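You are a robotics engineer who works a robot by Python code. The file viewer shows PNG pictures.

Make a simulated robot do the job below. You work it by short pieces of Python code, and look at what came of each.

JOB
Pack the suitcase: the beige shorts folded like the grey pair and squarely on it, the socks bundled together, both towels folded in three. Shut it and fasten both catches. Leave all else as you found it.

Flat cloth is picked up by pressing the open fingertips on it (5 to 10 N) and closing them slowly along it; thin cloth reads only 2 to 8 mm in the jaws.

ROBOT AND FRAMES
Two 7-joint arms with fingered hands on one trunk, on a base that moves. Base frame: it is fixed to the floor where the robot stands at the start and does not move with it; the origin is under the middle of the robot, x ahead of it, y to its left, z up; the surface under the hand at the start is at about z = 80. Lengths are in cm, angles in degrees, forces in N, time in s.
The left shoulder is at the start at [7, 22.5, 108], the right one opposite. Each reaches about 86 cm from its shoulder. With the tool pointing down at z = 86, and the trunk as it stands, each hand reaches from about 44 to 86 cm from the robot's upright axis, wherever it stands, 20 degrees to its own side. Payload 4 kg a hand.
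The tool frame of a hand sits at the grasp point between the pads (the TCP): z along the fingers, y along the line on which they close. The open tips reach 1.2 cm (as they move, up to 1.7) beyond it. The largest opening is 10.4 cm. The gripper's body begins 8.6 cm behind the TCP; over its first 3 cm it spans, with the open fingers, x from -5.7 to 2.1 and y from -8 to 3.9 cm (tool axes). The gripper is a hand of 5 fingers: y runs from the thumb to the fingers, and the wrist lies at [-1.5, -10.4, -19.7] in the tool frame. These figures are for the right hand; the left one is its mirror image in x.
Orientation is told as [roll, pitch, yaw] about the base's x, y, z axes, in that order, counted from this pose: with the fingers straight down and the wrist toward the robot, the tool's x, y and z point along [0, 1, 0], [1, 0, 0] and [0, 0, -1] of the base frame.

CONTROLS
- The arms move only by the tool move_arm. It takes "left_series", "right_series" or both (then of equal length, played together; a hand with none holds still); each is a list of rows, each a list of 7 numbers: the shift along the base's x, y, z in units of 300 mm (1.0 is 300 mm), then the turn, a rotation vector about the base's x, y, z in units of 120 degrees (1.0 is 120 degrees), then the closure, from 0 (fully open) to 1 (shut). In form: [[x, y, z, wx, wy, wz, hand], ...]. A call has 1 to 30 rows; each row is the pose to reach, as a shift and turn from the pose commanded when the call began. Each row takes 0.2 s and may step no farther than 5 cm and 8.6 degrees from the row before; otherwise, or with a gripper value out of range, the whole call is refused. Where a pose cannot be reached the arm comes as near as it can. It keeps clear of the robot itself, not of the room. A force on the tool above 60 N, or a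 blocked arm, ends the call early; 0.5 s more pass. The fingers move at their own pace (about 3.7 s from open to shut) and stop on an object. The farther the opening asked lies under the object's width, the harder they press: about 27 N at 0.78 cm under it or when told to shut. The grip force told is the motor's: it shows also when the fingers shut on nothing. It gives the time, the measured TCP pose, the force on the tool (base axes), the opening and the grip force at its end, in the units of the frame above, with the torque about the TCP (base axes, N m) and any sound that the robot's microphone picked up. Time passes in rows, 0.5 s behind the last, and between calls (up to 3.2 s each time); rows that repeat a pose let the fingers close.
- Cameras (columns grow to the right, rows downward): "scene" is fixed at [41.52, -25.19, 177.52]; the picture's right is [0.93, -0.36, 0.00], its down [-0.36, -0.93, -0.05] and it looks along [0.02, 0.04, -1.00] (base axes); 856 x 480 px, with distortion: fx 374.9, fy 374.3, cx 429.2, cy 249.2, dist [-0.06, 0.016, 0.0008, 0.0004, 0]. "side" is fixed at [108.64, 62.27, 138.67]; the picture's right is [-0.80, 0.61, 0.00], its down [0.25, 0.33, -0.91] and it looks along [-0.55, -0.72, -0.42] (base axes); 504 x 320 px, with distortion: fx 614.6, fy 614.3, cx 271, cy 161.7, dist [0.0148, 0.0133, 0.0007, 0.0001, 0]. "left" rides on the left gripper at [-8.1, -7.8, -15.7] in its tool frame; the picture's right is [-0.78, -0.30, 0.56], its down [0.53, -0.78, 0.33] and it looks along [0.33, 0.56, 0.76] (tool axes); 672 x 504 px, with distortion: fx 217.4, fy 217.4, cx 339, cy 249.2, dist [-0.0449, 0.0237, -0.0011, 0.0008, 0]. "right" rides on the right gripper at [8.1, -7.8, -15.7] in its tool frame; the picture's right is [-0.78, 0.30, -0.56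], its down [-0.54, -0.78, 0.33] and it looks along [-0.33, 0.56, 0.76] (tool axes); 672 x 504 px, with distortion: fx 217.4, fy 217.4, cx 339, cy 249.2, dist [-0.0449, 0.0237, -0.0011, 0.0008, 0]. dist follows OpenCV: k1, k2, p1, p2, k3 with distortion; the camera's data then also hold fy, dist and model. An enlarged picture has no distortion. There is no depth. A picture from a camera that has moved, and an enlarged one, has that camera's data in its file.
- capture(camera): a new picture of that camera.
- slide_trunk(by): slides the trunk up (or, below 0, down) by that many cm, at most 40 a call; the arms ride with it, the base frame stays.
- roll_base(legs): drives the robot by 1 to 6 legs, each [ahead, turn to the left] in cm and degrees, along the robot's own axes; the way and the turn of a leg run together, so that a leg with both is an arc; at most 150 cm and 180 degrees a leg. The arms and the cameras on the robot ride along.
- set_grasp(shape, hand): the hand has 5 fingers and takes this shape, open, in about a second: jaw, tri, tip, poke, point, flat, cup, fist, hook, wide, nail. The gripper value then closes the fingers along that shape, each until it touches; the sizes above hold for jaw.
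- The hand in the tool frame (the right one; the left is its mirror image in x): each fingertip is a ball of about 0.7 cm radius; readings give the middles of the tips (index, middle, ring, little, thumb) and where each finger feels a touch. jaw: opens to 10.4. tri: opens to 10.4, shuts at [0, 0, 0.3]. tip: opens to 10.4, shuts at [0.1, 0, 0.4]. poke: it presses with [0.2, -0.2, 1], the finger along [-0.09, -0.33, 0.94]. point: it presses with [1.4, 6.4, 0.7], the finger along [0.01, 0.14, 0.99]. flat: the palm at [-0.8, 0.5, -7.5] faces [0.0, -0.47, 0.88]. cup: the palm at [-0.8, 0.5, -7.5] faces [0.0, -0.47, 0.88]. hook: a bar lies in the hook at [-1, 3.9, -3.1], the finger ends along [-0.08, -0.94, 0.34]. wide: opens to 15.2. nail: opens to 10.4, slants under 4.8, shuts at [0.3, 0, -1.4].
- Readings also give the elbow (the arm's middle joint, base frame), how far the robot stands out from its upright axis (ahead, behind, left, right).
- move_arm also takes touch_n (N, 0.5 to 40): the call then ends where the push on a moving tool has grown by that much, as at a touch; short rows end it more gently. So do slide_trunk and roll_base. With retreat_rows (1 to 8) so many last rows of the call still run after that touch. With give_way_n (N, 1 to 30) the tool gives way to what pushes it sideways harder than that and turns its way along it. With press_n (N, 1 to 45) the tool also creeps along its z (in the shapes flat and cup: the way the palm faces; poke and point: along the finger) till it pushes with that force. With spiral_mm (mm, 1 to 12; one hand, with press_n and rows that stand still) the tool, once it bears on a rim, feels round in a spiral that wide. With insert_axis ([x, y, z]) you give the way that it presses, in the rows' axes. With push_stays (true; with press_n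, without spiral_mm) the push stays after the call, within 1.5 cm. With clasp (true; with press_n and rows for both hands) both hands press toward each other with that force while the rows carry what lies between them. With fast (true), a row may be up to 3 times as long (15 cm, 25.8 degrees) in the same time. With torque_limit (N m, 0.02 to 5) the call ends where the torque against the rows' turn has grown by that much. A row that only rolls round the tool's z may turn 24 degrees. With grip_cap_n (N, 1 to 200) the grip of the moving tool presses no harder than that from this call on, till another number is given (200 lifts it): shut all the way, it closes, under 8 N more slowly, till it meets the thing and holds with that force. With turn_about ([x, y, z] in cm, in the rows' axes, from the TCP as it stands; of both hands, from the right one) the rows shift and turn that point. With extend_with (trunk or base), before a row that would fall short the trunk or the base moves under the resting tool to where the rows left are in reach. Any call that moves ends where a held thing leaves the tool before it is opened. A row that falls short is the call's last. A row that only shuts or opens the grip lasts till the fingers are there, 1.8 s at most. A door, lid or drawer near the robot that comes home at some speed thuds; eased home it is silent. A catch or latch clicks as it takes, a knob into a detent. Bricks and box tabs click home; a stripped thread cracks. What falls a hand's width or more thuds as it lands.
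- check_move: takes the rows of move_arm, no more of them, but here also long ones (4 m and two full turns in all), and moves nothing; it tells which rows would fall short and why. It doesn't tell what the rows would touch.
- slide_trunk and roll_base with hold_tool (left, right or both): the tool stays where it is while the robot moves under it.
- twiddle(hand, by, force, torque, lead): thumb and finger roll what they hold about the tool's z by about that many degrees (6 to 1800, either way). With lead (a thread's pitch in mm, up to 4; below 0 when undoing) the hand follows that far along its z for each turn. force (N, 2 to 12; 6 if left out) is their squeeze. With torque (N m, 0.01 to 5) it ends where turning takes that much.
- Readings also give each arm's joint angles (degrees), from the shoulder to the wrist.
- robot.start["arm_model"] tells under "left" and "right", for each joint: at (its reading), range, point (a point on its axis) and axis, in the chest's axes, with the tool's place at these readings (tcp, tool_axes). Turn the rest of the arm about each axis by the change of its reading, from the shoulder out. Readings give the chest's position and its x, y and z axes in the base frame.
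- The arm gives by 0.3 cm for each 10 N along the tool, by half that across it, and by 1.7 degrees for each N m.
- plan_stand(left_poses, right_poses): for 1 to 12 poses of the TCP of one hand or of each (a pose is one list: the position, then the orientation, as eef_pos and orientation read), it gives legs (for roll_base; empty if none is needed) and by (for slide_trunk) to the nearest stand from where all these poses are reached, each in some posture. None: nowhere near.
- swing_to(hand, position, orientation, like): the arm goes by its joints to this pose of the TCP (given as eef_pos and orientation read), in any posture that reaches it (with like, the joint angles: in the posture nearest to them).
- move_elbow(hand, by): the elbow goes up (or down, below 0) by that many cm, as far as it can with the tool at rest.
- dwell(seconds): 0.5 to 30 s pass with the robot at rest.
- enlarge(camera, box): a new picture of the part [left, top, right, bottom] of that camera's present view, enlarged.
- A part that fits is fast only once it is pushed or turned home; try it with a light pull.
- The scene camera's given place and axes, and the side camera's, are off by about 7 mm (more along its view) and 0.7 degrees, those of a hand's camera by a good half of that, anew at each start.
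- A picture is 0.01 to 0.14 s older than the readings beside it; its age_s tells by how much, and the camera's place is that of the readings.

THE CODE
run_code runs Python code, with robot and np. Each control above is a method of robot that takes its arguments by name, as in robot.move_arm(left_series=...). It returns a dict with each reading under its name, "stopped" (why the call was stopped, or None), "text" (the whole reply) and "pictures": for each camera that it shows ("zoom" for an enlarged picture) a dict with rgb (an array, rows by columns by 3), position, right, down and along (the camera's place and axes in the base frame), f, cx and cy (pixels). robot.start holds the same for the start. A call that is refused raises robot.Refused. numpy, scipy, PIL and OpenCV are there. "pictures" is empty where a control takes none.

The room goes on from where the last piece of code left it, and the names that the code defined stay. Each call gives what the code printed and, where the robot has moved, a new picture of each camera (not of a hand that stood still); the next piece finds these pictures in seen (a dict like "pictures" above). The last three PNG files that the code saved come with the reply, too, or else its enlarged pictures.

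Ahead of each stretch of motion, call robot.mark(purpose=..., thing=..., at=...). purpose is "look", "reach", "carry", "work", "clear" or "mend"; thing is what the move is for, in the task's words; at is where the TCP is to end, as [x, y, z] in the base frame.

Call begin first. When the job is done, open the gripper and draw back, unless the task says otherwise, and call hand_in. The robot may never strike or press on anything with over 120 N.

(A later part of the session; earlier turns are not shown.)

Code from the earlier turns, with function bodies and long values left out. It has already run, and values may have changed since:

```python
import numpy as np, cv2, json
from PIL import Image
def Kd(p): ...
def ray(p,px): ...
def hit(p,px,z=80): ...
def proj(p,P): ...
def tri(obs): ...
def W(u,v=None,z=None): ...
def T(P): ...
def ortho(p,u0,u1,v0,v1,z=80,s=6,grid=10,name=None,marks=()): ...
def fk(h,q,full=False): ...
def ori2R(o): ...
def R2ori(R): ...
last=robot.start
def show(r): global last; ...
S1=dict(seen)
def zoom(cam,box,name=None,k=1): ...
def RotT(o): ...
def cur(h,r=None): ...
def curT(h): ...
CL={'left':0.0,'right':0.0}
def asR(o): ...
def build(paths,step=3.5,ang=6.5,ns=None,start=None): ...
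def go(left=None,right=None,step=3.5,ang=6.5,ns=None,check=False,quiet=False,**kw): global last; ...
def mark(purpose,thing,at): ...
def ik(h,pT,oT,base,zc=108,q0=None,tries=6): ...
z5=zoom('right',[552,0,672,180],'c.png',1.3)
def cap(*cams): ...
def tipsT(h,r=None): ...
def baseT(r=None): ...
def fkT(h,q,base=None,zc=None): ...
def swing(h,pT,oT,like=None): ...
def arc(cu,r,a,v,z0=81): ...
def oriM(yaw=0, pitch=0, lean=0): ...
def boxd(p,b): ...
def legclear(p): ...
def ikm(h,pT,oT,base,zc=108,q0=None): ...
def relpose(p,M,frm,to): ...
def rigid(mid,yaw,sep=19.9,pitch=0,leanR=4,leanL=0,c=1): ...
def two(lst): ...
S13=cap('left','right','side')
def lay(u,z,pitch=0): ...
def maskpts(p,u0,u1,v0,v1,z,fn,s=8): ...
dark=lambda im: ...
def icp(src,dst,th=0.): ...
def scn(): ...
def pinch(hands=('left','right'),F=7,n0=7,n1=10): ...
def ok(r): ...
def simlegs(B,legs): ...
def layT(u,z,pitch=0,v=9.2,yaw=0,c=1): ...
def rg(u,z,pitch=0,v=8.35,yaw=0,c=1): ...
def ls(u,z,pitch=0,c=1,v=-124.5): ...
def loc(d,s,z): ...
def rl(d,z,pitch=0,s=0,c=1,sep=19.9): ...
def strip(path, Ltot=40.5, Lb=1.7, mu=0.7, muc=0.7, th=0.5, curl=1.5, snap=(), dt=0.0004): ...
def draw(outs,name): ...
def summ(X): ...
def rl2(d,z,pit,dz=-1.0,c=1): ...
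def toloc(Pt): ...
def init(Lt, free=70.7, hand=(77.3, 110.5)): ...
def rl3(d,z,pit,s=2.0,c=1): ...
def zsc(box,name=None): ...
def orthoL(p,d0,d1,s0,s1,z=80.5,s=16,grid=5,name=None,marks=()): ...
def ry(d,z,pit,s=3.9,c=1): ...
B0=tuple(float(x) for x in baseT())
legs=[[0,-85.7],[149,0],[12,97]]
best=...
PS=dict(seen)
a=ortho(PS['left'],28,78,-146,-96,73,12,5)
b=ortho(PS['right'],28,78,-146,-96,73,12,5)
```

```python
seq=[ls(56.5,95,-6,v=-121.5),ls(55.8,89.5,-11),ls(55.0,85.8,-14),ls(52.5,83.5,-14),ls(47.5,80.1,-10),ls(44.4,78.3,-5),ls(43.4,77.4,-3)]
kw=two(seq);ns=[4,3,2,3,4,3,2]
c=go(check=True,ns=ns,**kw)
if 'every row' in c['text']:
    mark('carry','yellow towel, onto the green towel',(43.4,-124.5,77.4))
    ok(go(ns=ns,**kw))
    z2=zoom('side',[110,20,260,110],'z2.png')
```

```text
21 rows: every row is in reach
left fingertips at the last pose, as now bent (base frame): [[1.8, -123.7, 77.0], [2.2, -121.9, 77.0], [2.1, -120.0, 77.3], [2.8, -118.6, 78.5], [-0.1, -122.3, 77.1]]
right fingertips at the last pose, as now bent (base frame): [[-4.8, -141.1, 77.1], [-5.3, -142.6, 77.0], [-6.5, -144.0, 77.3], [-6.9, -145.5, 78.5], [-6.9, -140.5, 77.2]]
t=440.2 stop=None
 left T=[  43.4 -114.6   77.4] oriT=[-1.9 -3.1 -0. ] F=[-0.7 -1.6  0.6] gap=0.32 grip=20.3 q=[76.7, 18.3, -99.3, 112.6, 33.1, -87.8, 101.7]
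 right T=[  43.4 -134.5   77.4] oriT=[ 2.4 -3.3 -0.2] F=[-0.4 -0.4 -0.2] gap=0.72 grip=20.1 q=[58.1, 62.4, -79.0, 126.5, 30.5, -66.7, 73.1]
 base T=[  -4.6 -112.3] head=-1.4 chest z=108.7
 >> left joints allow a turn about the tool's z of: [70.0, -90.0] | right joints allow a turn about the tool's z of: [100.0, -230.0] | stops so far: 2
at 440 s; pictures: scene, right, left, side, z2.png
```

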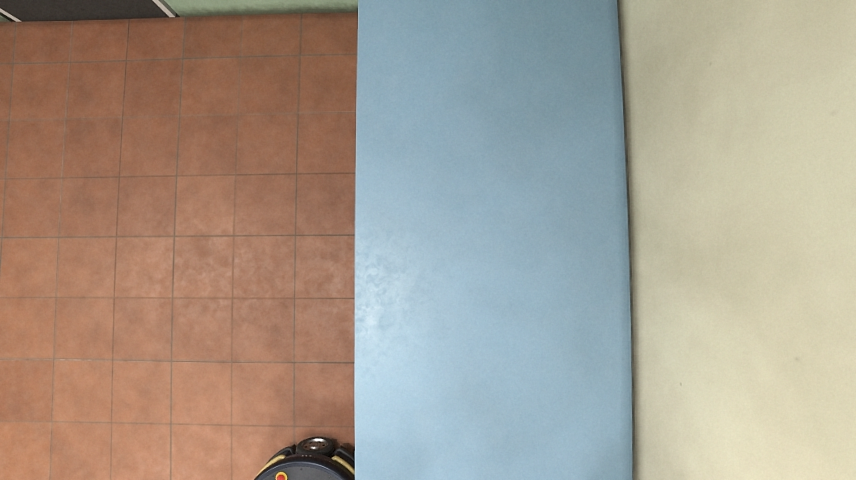

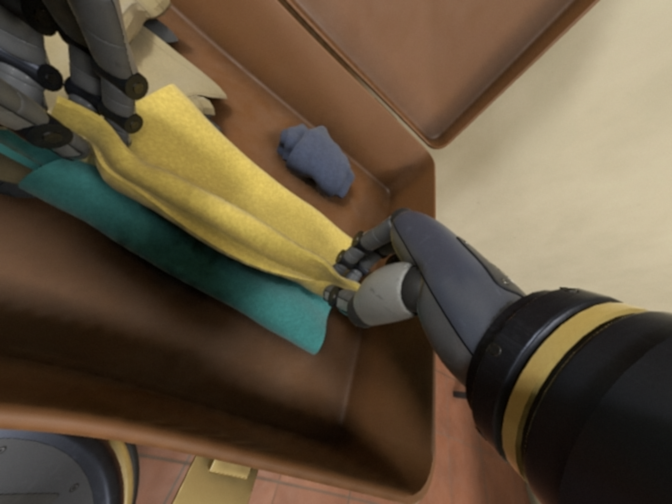

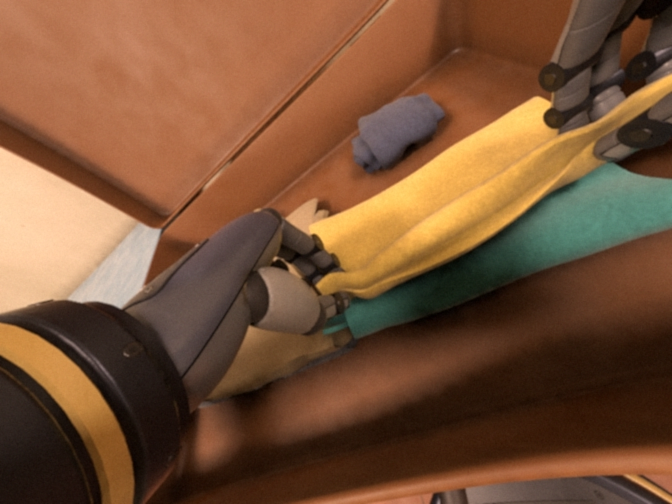

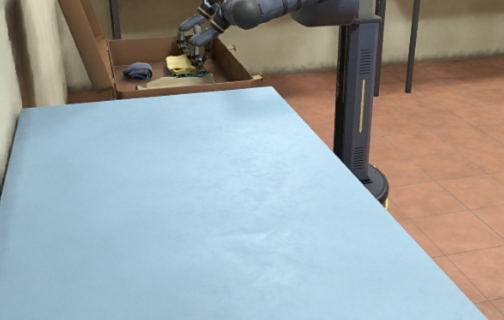

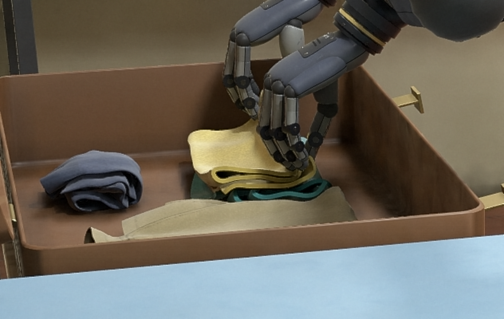

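```python
seq=[ls(42.9,77.4,-13),ls(42.8,77.6,-13,c=0.58),ls(43,81.5,-10,c=0.45),ls(44,91,-8,c=0.35)]
kw=two(seq);ns=[3,9,3,4]
c=go(check=True,ns=ns,**kw)
if 'every row' in c['text']:
    mark('clear','yellow towel',(44,-124.5,91))
    ok(go(ns=ns,**kw))
    z2=zoom('side',[110,20,260,110],'z2.png')
```

```text
19 rows: every row is in reach
left fingertips at the last pose, as now bent (base frame): [[2.5, -123.7, 90.7], [2.9, -122.0, 90.6], [2.7, -120.2, 90.8], [3.3, -118.8, 92.1], [0.6, -122.3, 90.6]]
right fingertips at the last pose, as now bent (base frame): [[-4.1, -141.3, 90.8], [-4.8, -142.9, 90.7], [-5.9, -144.2, 91.0], [-6.5, -145.6, 92.1], [-6.2, -140.8, 90.7]]
t=446.0 stop=None
 left T=[  44.  -114.5   91. ] oriT=[-2.2 -7.7 -0. ] F=[-0.1 -1.3 -0.1] gap=6.76 grip=0.1 q=[88.6, 18.9, -88.1, 118.6, 44.9, -97.2, 97.8]
 right T=[  44.  -134.4   91.1] oriT=[ 2.1 -7.8  0.2] F=[ 1.   0.4 -0.8] gap=6.56 grip=0.1 q=[72.3, 64.4, -69.3, 133.1, 47.6, -78.0, 67.4]
 base T=[  -4.6 -112.3] head=-1.4 chest z=108.78
 >> left joints allow a turn about the tool's z of: [250.0, -80.0] | right joints allow a turn about the tool's z of: [100.0, -230.0] | stops so far: 2
at 446 s; pictures: scene, right, left, side, z2.png
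```

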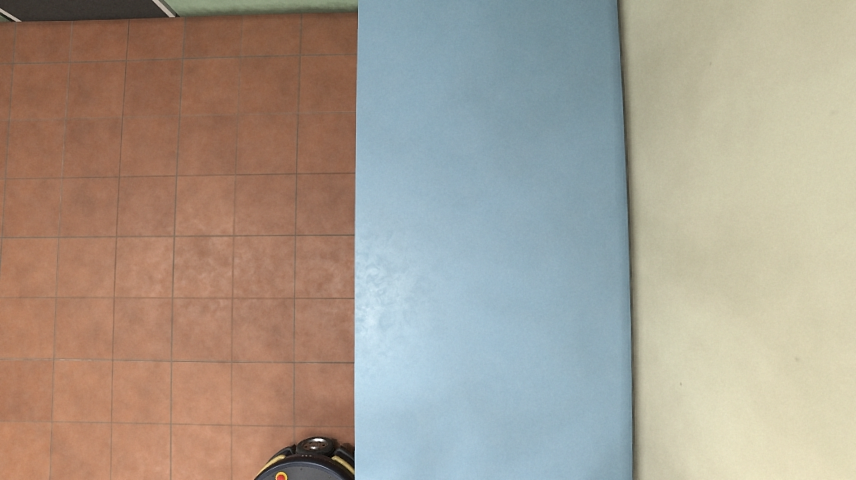

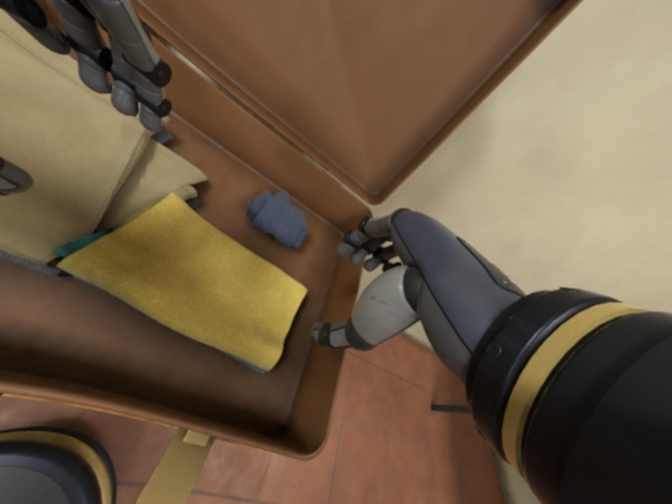

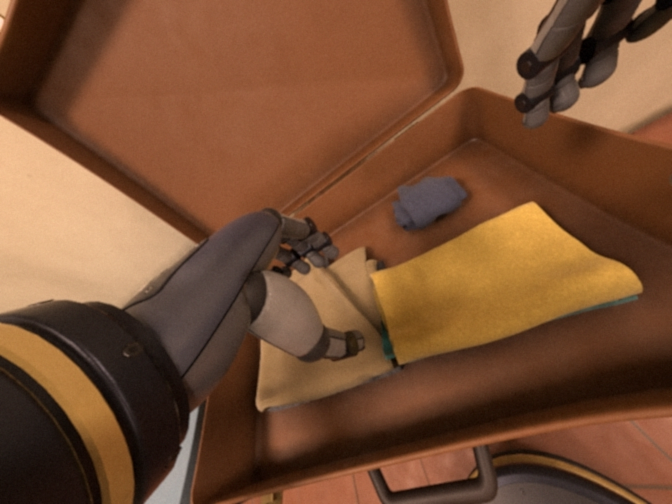

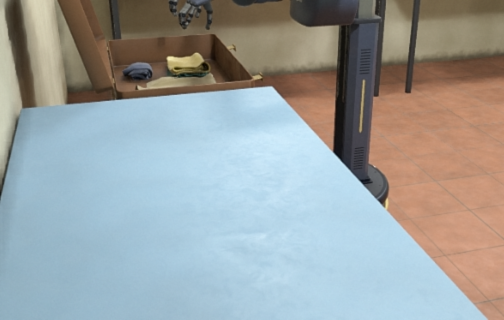

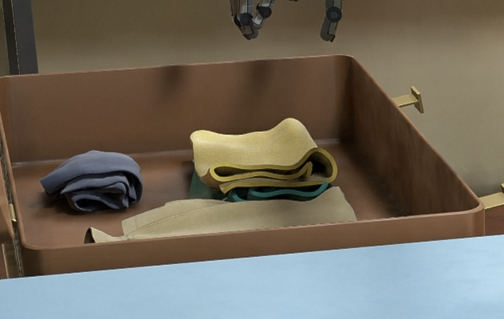

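```python
print(baseT(),curT('left'),curT('right'),CL)
PA=cap('left','right','side')
a=ortho(PA['left'],24,80,-148,-76,75,11,5);b=ortho(PA['right'],24,80,-148,-76,75,11,5)
Image.fromarray(np.hstack([a,b])).save('o1.png')
z2=zoom('side',[150,40,234,94],'z2.png',k=2)
z3=zoom('right',[0,100,340,400],'z3.png')
```

```text
(np.float64(-4.624612539726029), np.float64(-112.2735866482291), np.float64(-1.4000000000000021)) (array([  44.00700243, -114.54438501,   90.98      ]), array([-2.20000000e+00, -7.70000000e+00, -2.98177001e-15])) (array([  43.99856405, -134.40280712,   91.07      ]), array([ 2.1, -7.8,  0.2])) {'left': 0.35, 'right': 0.35}
at 446 s; pictures: o1.png, z2.png, z3.png
```

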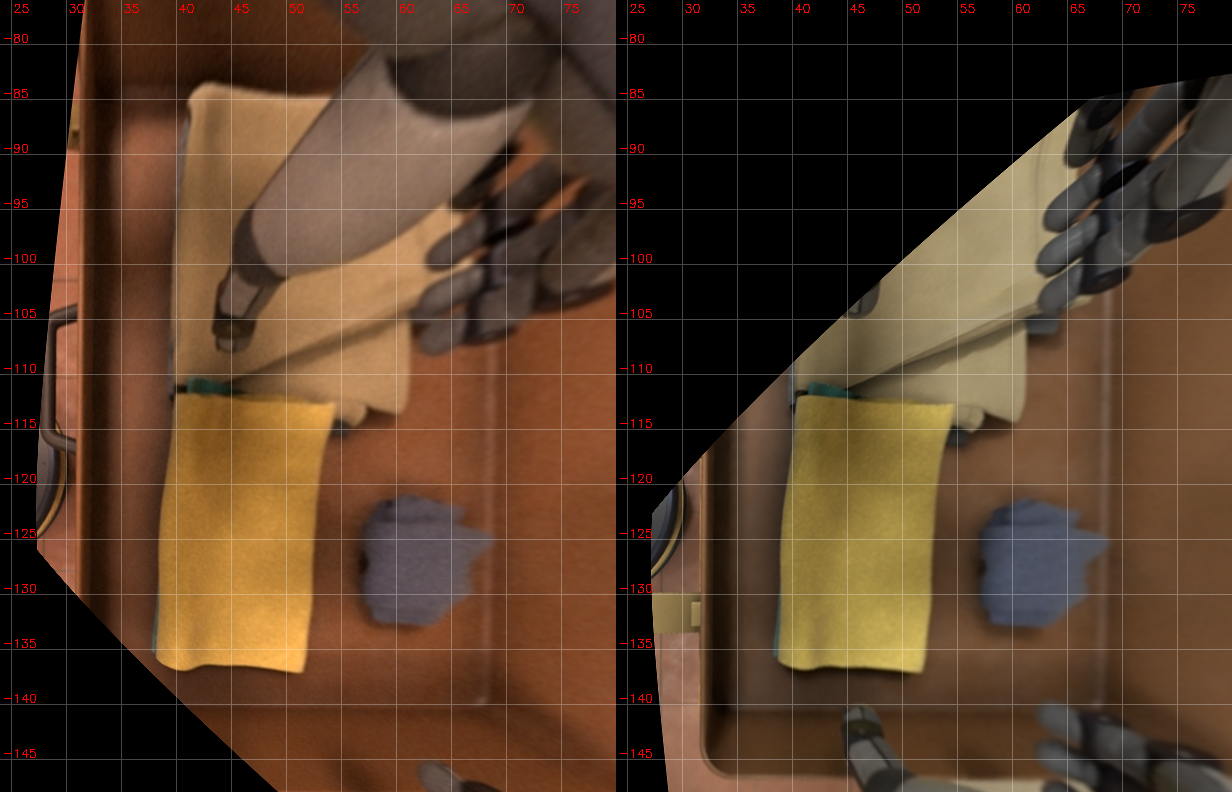

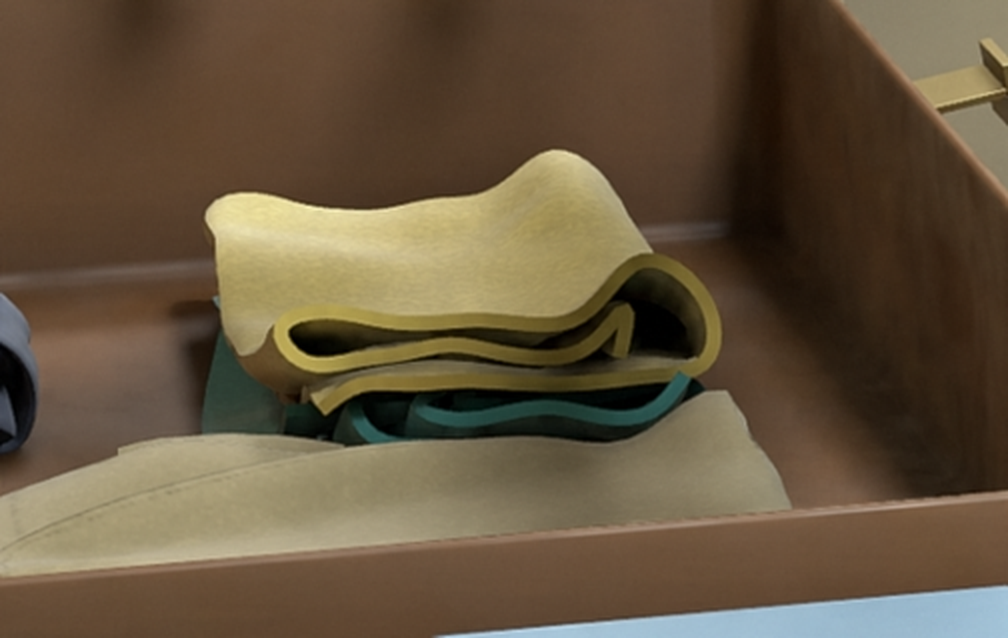

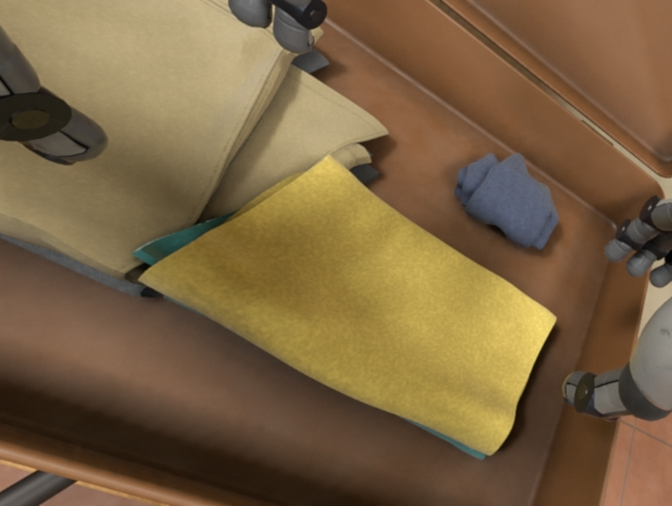

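```python
def allpics():
    out=[]
    for k,v in list(globals().items()):
        if isinstance(v,dict):
            if 'rgb' in v and 'position' in v: out.append((k,v))
            else:
                for k2,v2 in v.items():
                    if isinstance(v2,dict) and 'rgb' in v2 and 'position' in v2: out.append((k+'.'+str(k2),v2))
                    elif k2=='pictures' and isinstance(v2,dict):
                        for k3,v3 in v2.items(): out.append((k+'.pictures.'+k3,v3))
    return out
tab=W(87.5,-111,122)
for k,p in allpics():
    try:
        d=tab-p['position']
        if d@p['along']>0:
            px=proj(p,tab[None])[0];h,w=p['rgb'].shape[:2]
            if 0<px[0]<w and 0<px[1]<h: print(k,T(p['position']).round(0),px.round(0),round(np.linalg.norm(d)),p['f'])
    except Exception as e: print(k,e)
zc1=zoom('right',[110,400,250,504],'zc1.png');zc2=zoom('side',[205,30,289,86],'zc2.png',k=2);zc3=zoom('side',[40,0,180,105],'zc3.png',k=2)
```

```text
S1.left [  0. -52. 118.] [ 59. 184.] 105 217.4
S2.right [ 38. -82. 113.] [667.  45.] 58 217.4
R2 [ 38. -82. 113.] [667.  45.] 58 217.4
S3.right [ 20. -82. 113.] [606.  21.] 74 217.4
R3 [ 20. -82. 113.] [606.  21.] 74 217.4
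z5 [ 20. -82. 113.] [325.  70.] 74 620.5
S13.right [  51. -101.  127.] [472.  77.] 38 217.4
at 446 s; pictures: zc1.png, zc2.png, zc3.png
```

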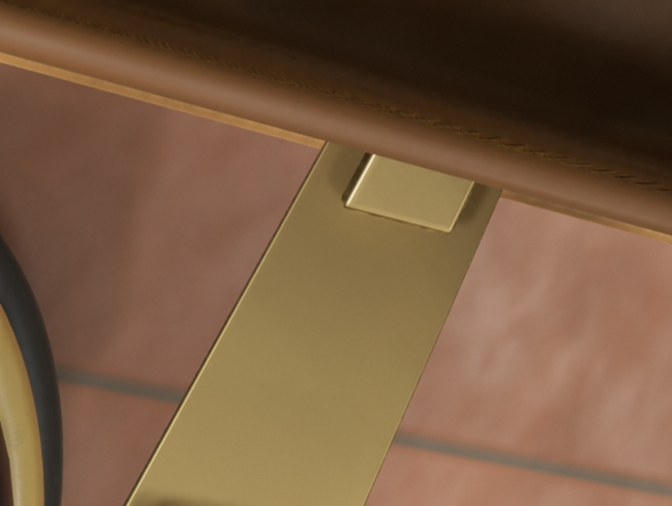

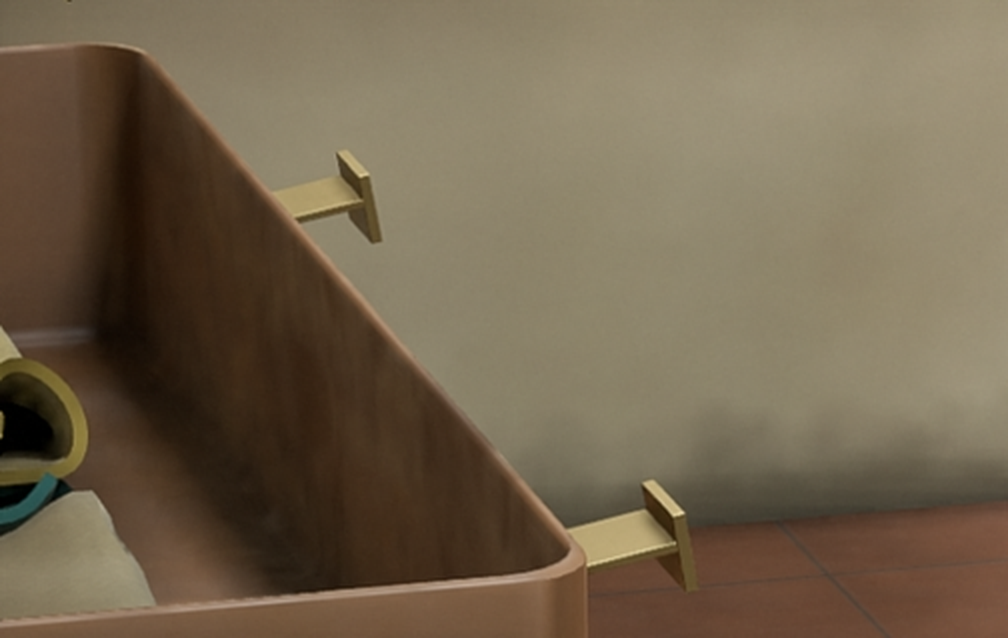

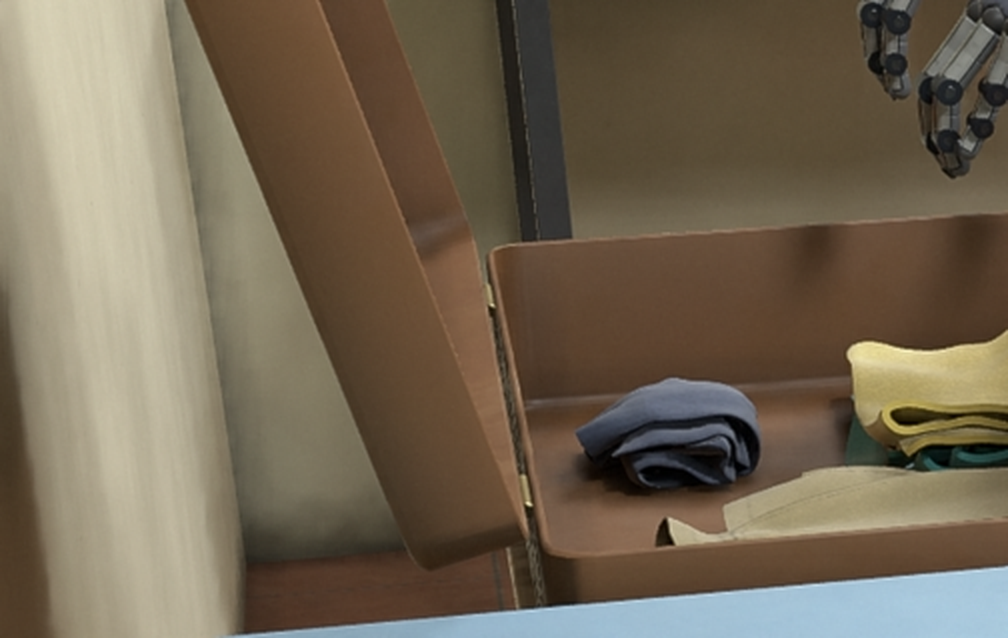

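```python
Image.fromarray(S13['right']['rgb']).resize((1344,1008),Image.LANCZOS).save('a1.png')
Image.fromarray(z5['rgb']).resize((1344,1012),Image.LANCZOS).save('a2.png')
Image.fromarray(S1['left']['rgb'][100:330,0:300]).resize((1200,920),Image.LANCZOS).save('a3.png')
print(z5['rgb'].shape)
```

```text
(506, 672, 3)
at 446 s; pictures: a1.png, a2.png, a3.png
```

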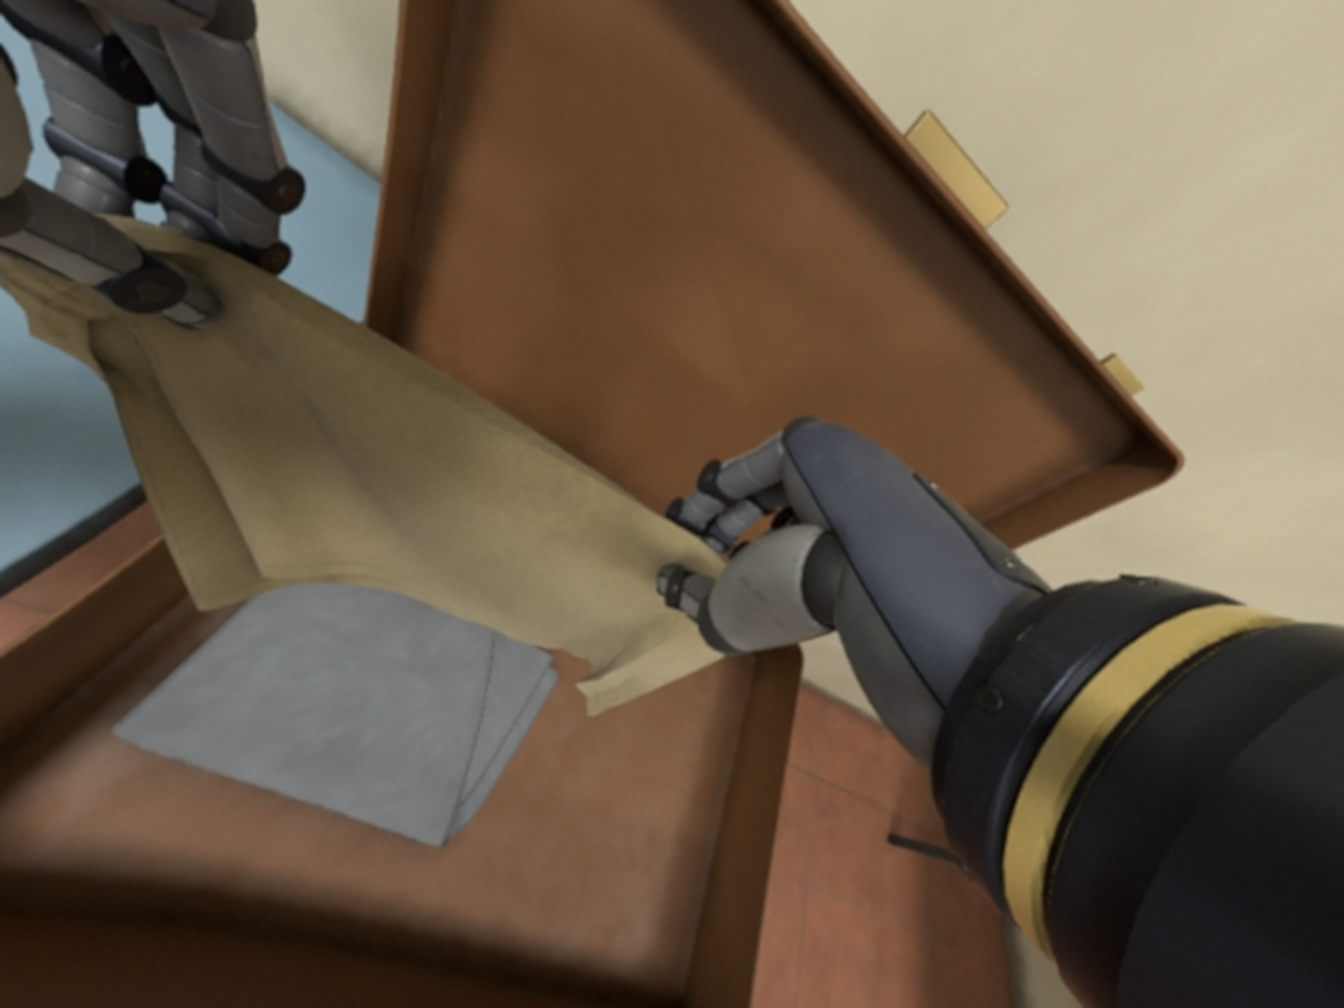

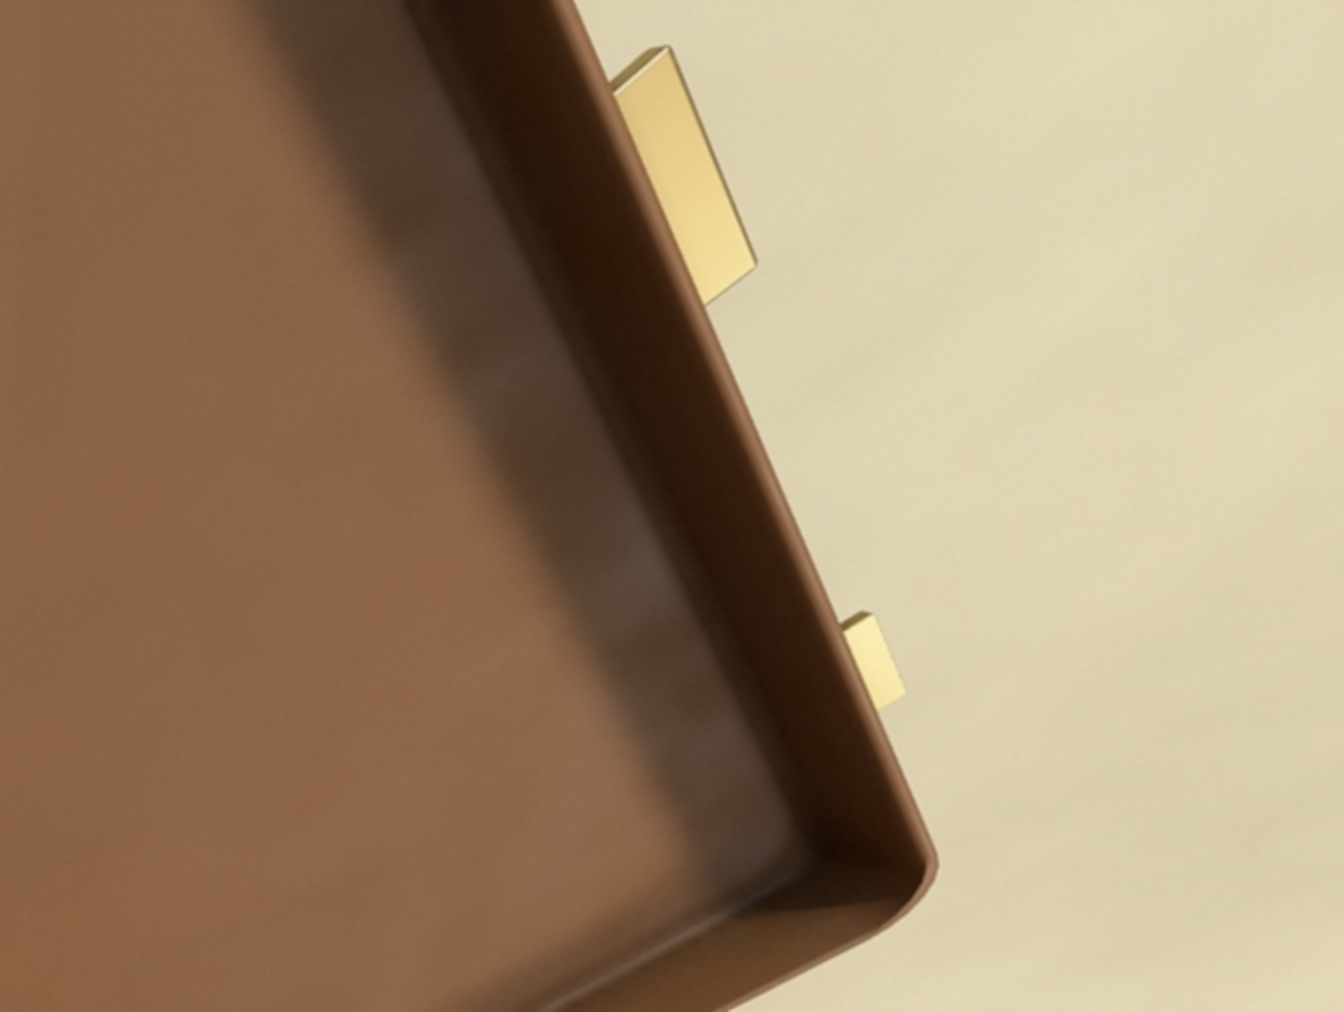

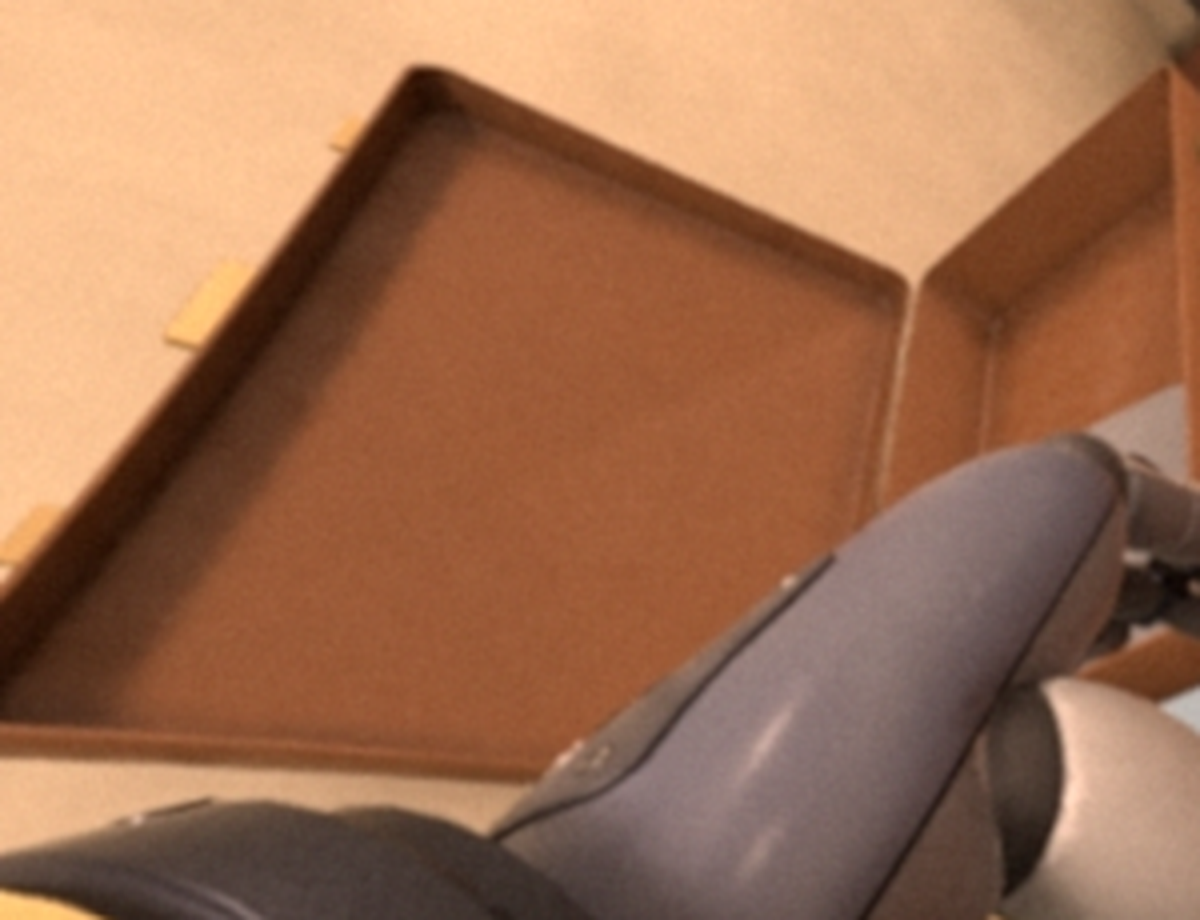

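```python
pa_=S13['right'];pb_=z5;pc_=S1['left']
def c3(x,y): return (x/4-0.375,100+y/4-0.375)
def c2(x,y): return (x/2-0.25,y/2-0.25)
obs={'tabL':[(pa_,c2(928,111)),(pb_,c2(668,46)),(pc_,c3(165,338))],
 'tabR':[(pa_,c2(1008,206)),(pb_,c2(757,263)),(pc_,c3(222,263))],
 'keepR_L':[(pa_,c2(1115,354)),(pb_,c2(873,613)),(pc_,c3(331,147))],
 'keepR_R':[(pa_,c2(1144,387)),(pb_,c2(906,692)),(pc_,c3(349,120))]}
for k,o in obs.items():
    X,e=tri(o);X2,e2=tri(o[:2]);print(k,T(X).round(1),e,T(X2).round(1),e2)
Image.fromarray(PS['right']['rgb']).resize((1344,1008),Image.LANCZOS).save('a1.png')
Image.fromarray(PS['left']['rgb']).resize((1344,1008),Image.LANCZOS).save('a2.png')
```

```text
tabL [  86.  -108.1  123.2] [0.34, 0.53, 0.86] [  86.1 -108.2  122.8] [0.11, 0.11]
tabR [  86.1 -115.9  123.2] [0.41, 0.58, 0.97] [  86.4 -116.1  122.8] [0.12, 0.12]
keepR_L [  85.  -129.7  122.5] [0.37, 0.6, 0.91] [  86.1 -130.6  122. ] [0.12, 0.12]
keepR_R [  85.3 -133.8  122.5] [0.39, 0.62, 0.99] [  86.1 -134.6  122. ] [0.06, 0.06]
at 446 s; pictures: a1.png, a2.png
```

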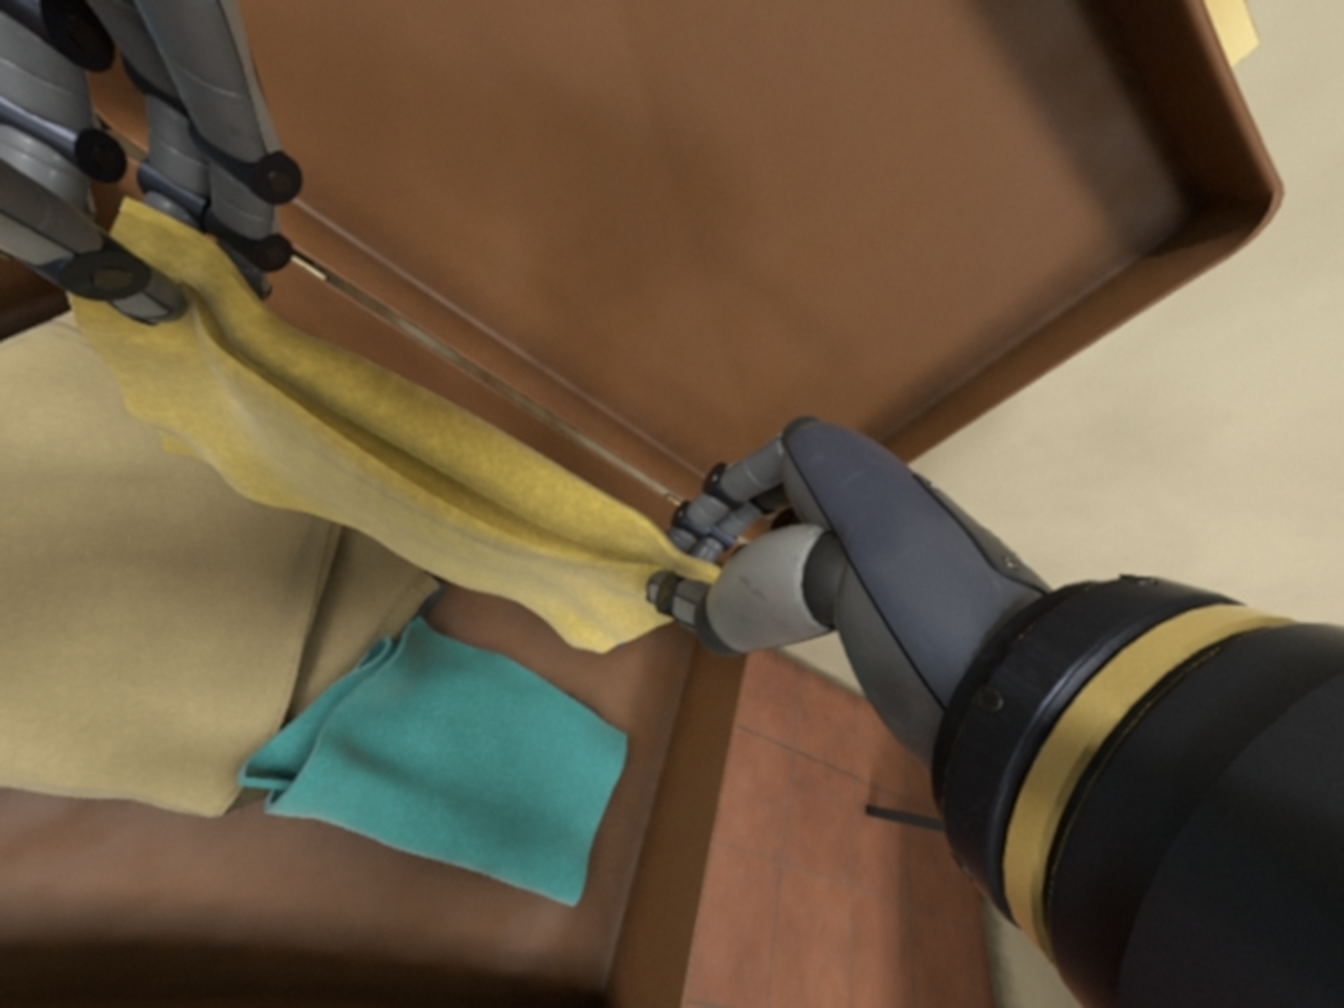

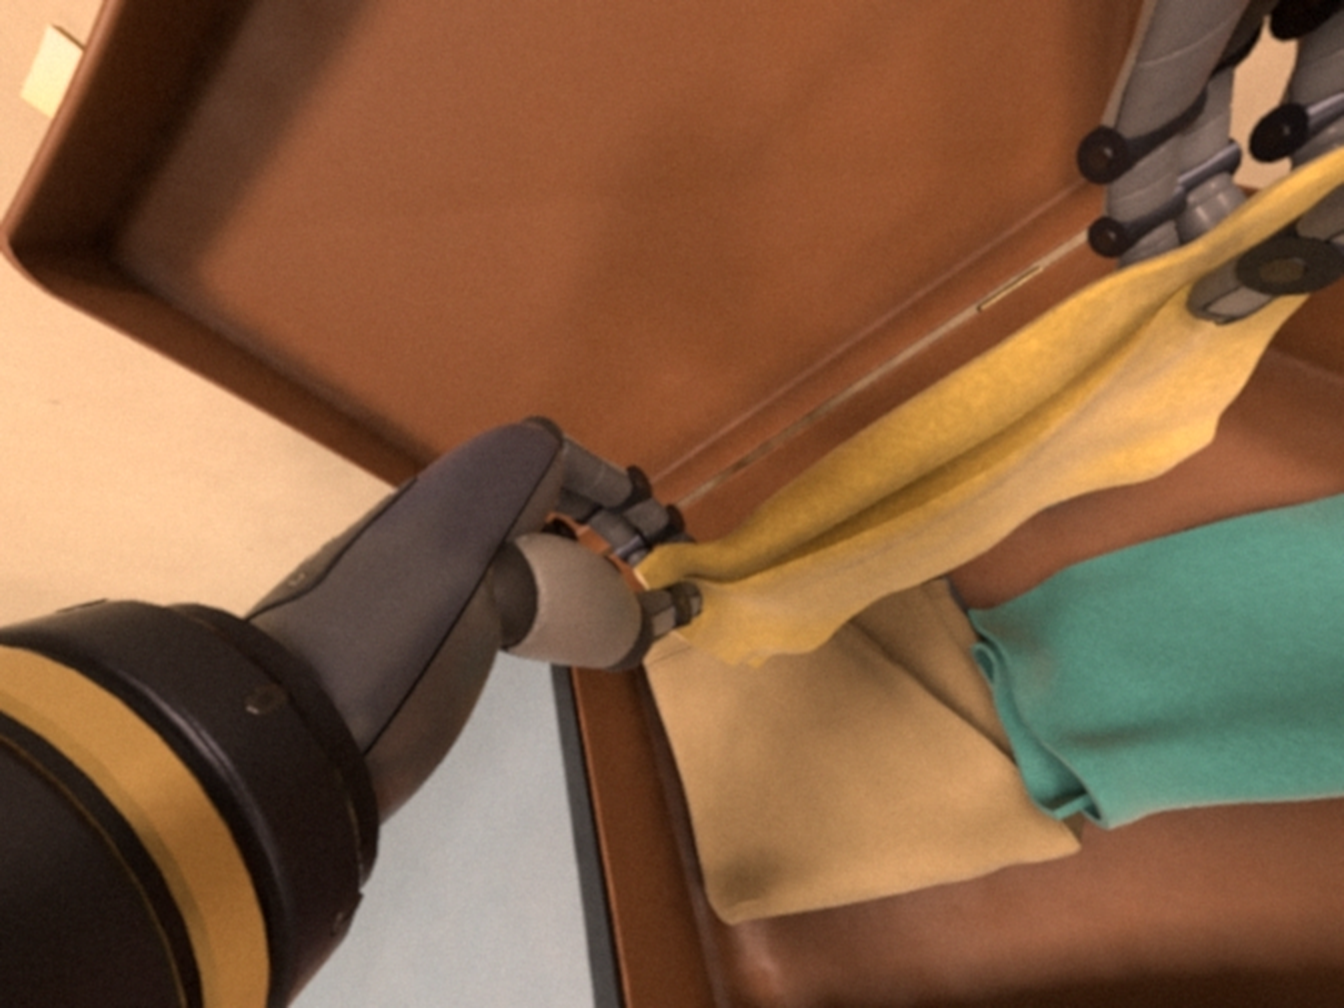

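```python
SC=dict(uf=32.4,vc=-111.1,psi=0.0,Wh=31.3,D=41.6,zr=80.8,hu=0.3,hz=0.1,al=105.,Ld=6.0,tip=2.6,t0=0.6,tt=0.8)
def cpt(S,a,b,z):
    ps=np.radians(S['psi']);return np.array([S['uf']+a*np.cos(ps)-b*np.sin(ps),S['vc']+a*np.sin(ps)+b*np.cos(ps),z])
def lpt(S,a,b,hgt,al=None):
    # a: from the front wall inward (lid shut), hgt above the rim plane
    al=np.radians(S['al'] if al is None else al);x=a-(S['D']+S['hu']);y=hgt-S['hz']
    return cpt(S,S['D']+S['hu']+x*np.cos(al)+y*np.sin(al),b,S['zr']+S['hz']-x*np.sin(al)+y*np.cos(al))
def wires(S,al=None):
    Wh,D=S['Wh'],S['D'];E=[]
    sq=[(0,-Wh),(0,Wh),(D,Wh),(D,-Wh),(0,-Wh)]
    for (a,b),(c,d) in zip(sq[:-1],sq[1:]):
        E.append((cpt(S,a,b,S['zr']),cpt(S,c,d,S['zr'])));E.append((lpt(S,a,b,0.2,al),lpt(S,c,d,0.2,al)));E.append((lpt(S,a,b,S['Ld'],al),lpt(S,c,d,S['Ld'],al)))
    tb=[(0,-4),(-S['tip'],-4),(-S['tip'],4),(0,4)]
    for (a,b),(c,d) in zip(tb[:-1],tb[1:]): E.append((lpt(S,a,b,S['t0'],al),lpt(S,c,d,S['t0'],al)))
    return E
def overlay(p,E,k=1,col=(0,255,0)):
    im=np.ascontiguousarray(cv2.resize(p['rgb'],None,fx=k,fy=k,interpolation=cv2.INTER_CUBIC))
    for a,b in E:
        Pw=np.array([W(a+(b-a)*t) for t in np.linspace(0,1,40)]);d=Pw-p['position'];m=(d@p['along'])/np.linalg.norm(d,axis=1)>0.42
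        if m.sum()>1:
            px=(proj(p,Pw[m])+0.5)*k-0.5;cv2.polylines(im,[np.round(px*8).astype(np.int32)],False,col,1,cv2.LINE_AA,3)
    return im
zside=zoom('side',[50,0,290,130],None)
E=wires(SC)
Image.fromarray(np.vstack([np.hstack([overlay(PA['left'],E),overlay(PA['right'],E)]),np.hstack([overlay(PS['left'],E),overlay(PS['right'],E)])])).save('a1.png')
Image.fromarray(np.hstack([overlay(pa_,E),overlay(pb_,E)[:504]])).save('a2.png')
Image.fromarray(overlay(zside,E,2.5)).save('a3.png')
```

```text
at 446 s; pictures: a1.png, a2.png, a3.png
```

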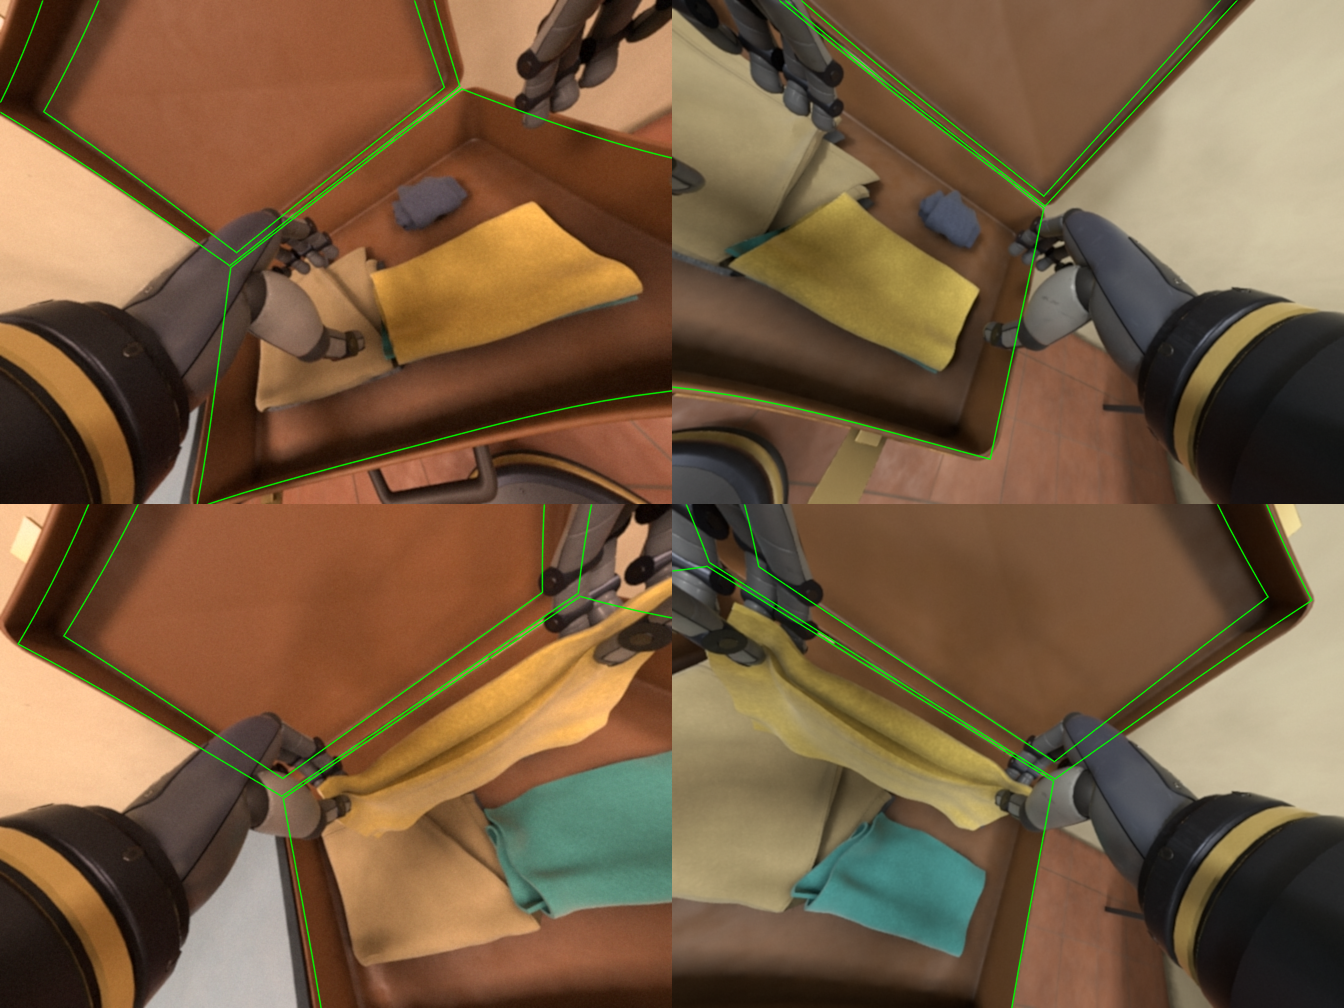

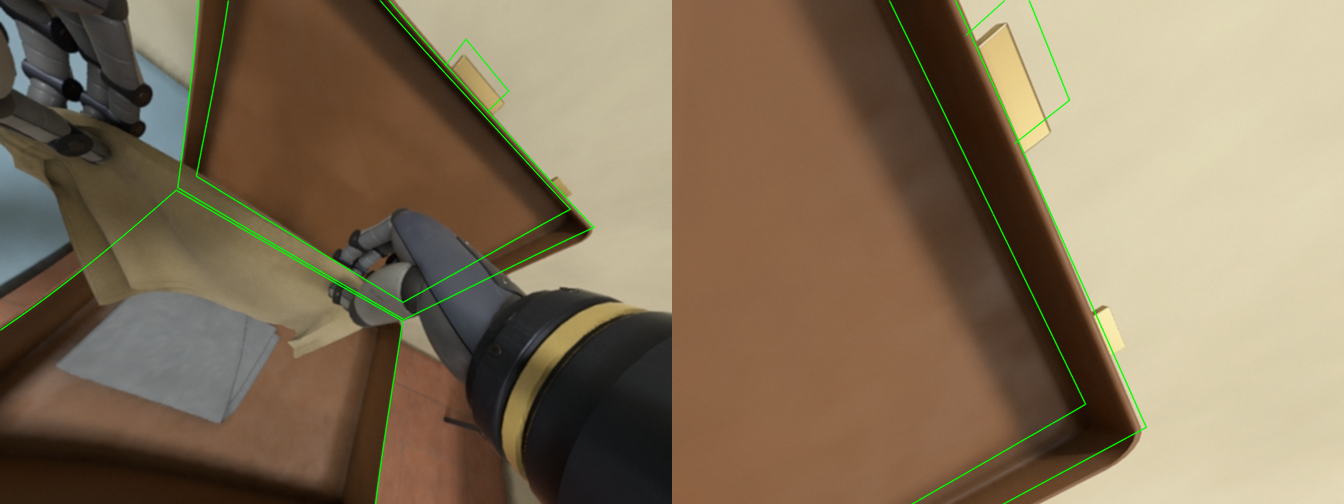

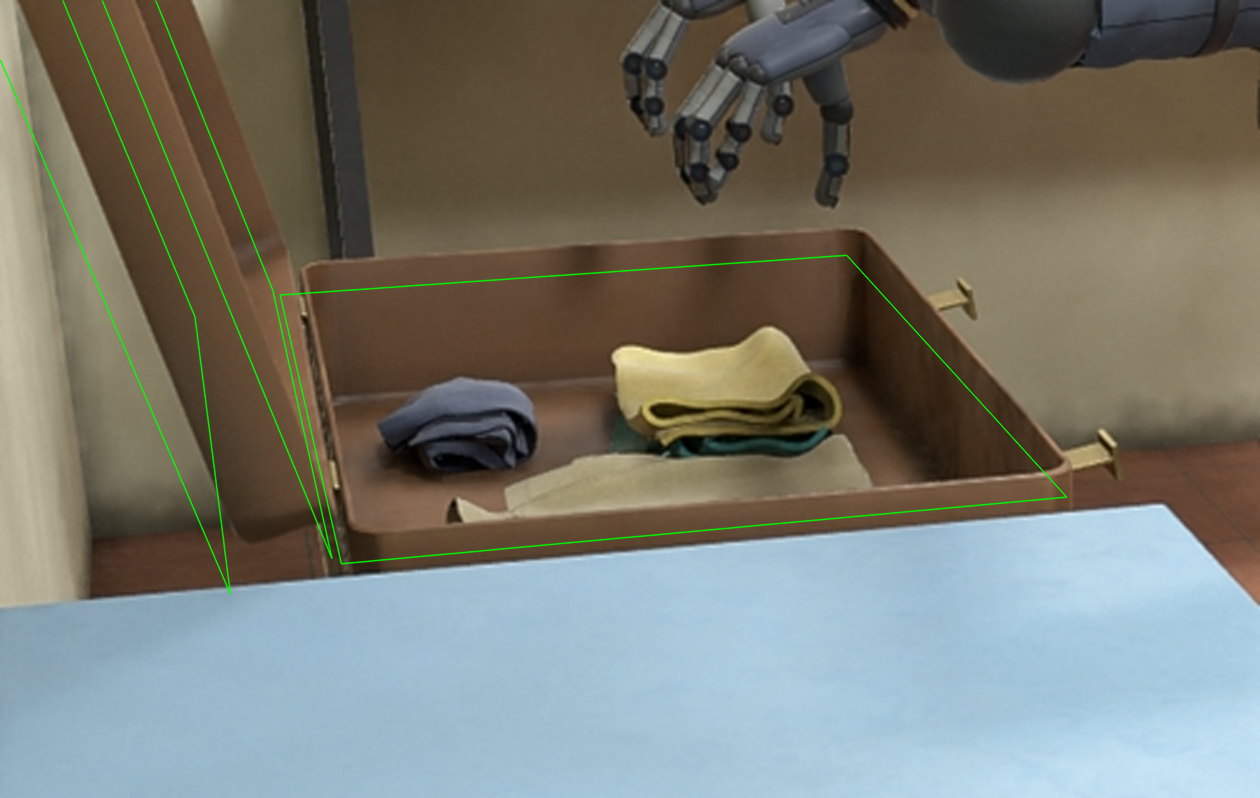

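```python
Image.fromarray(PA['right']['rgb']).resize((1344,1008),Image.LANCZOS).save('a1.png')
Image.fromarray(PA['left']['rgb']).resize((1344,1008),Image.LANCZOS).save('a2.png')
Image.fromarray(zside['rgb']).resize((1260,800),Image.LANCZOS).save('a3.png');print(zside['rgb'].shape)
```

```text
(319, 504, 3)
at 446 s; pictures: a1.png, a2.png, a3.png
```

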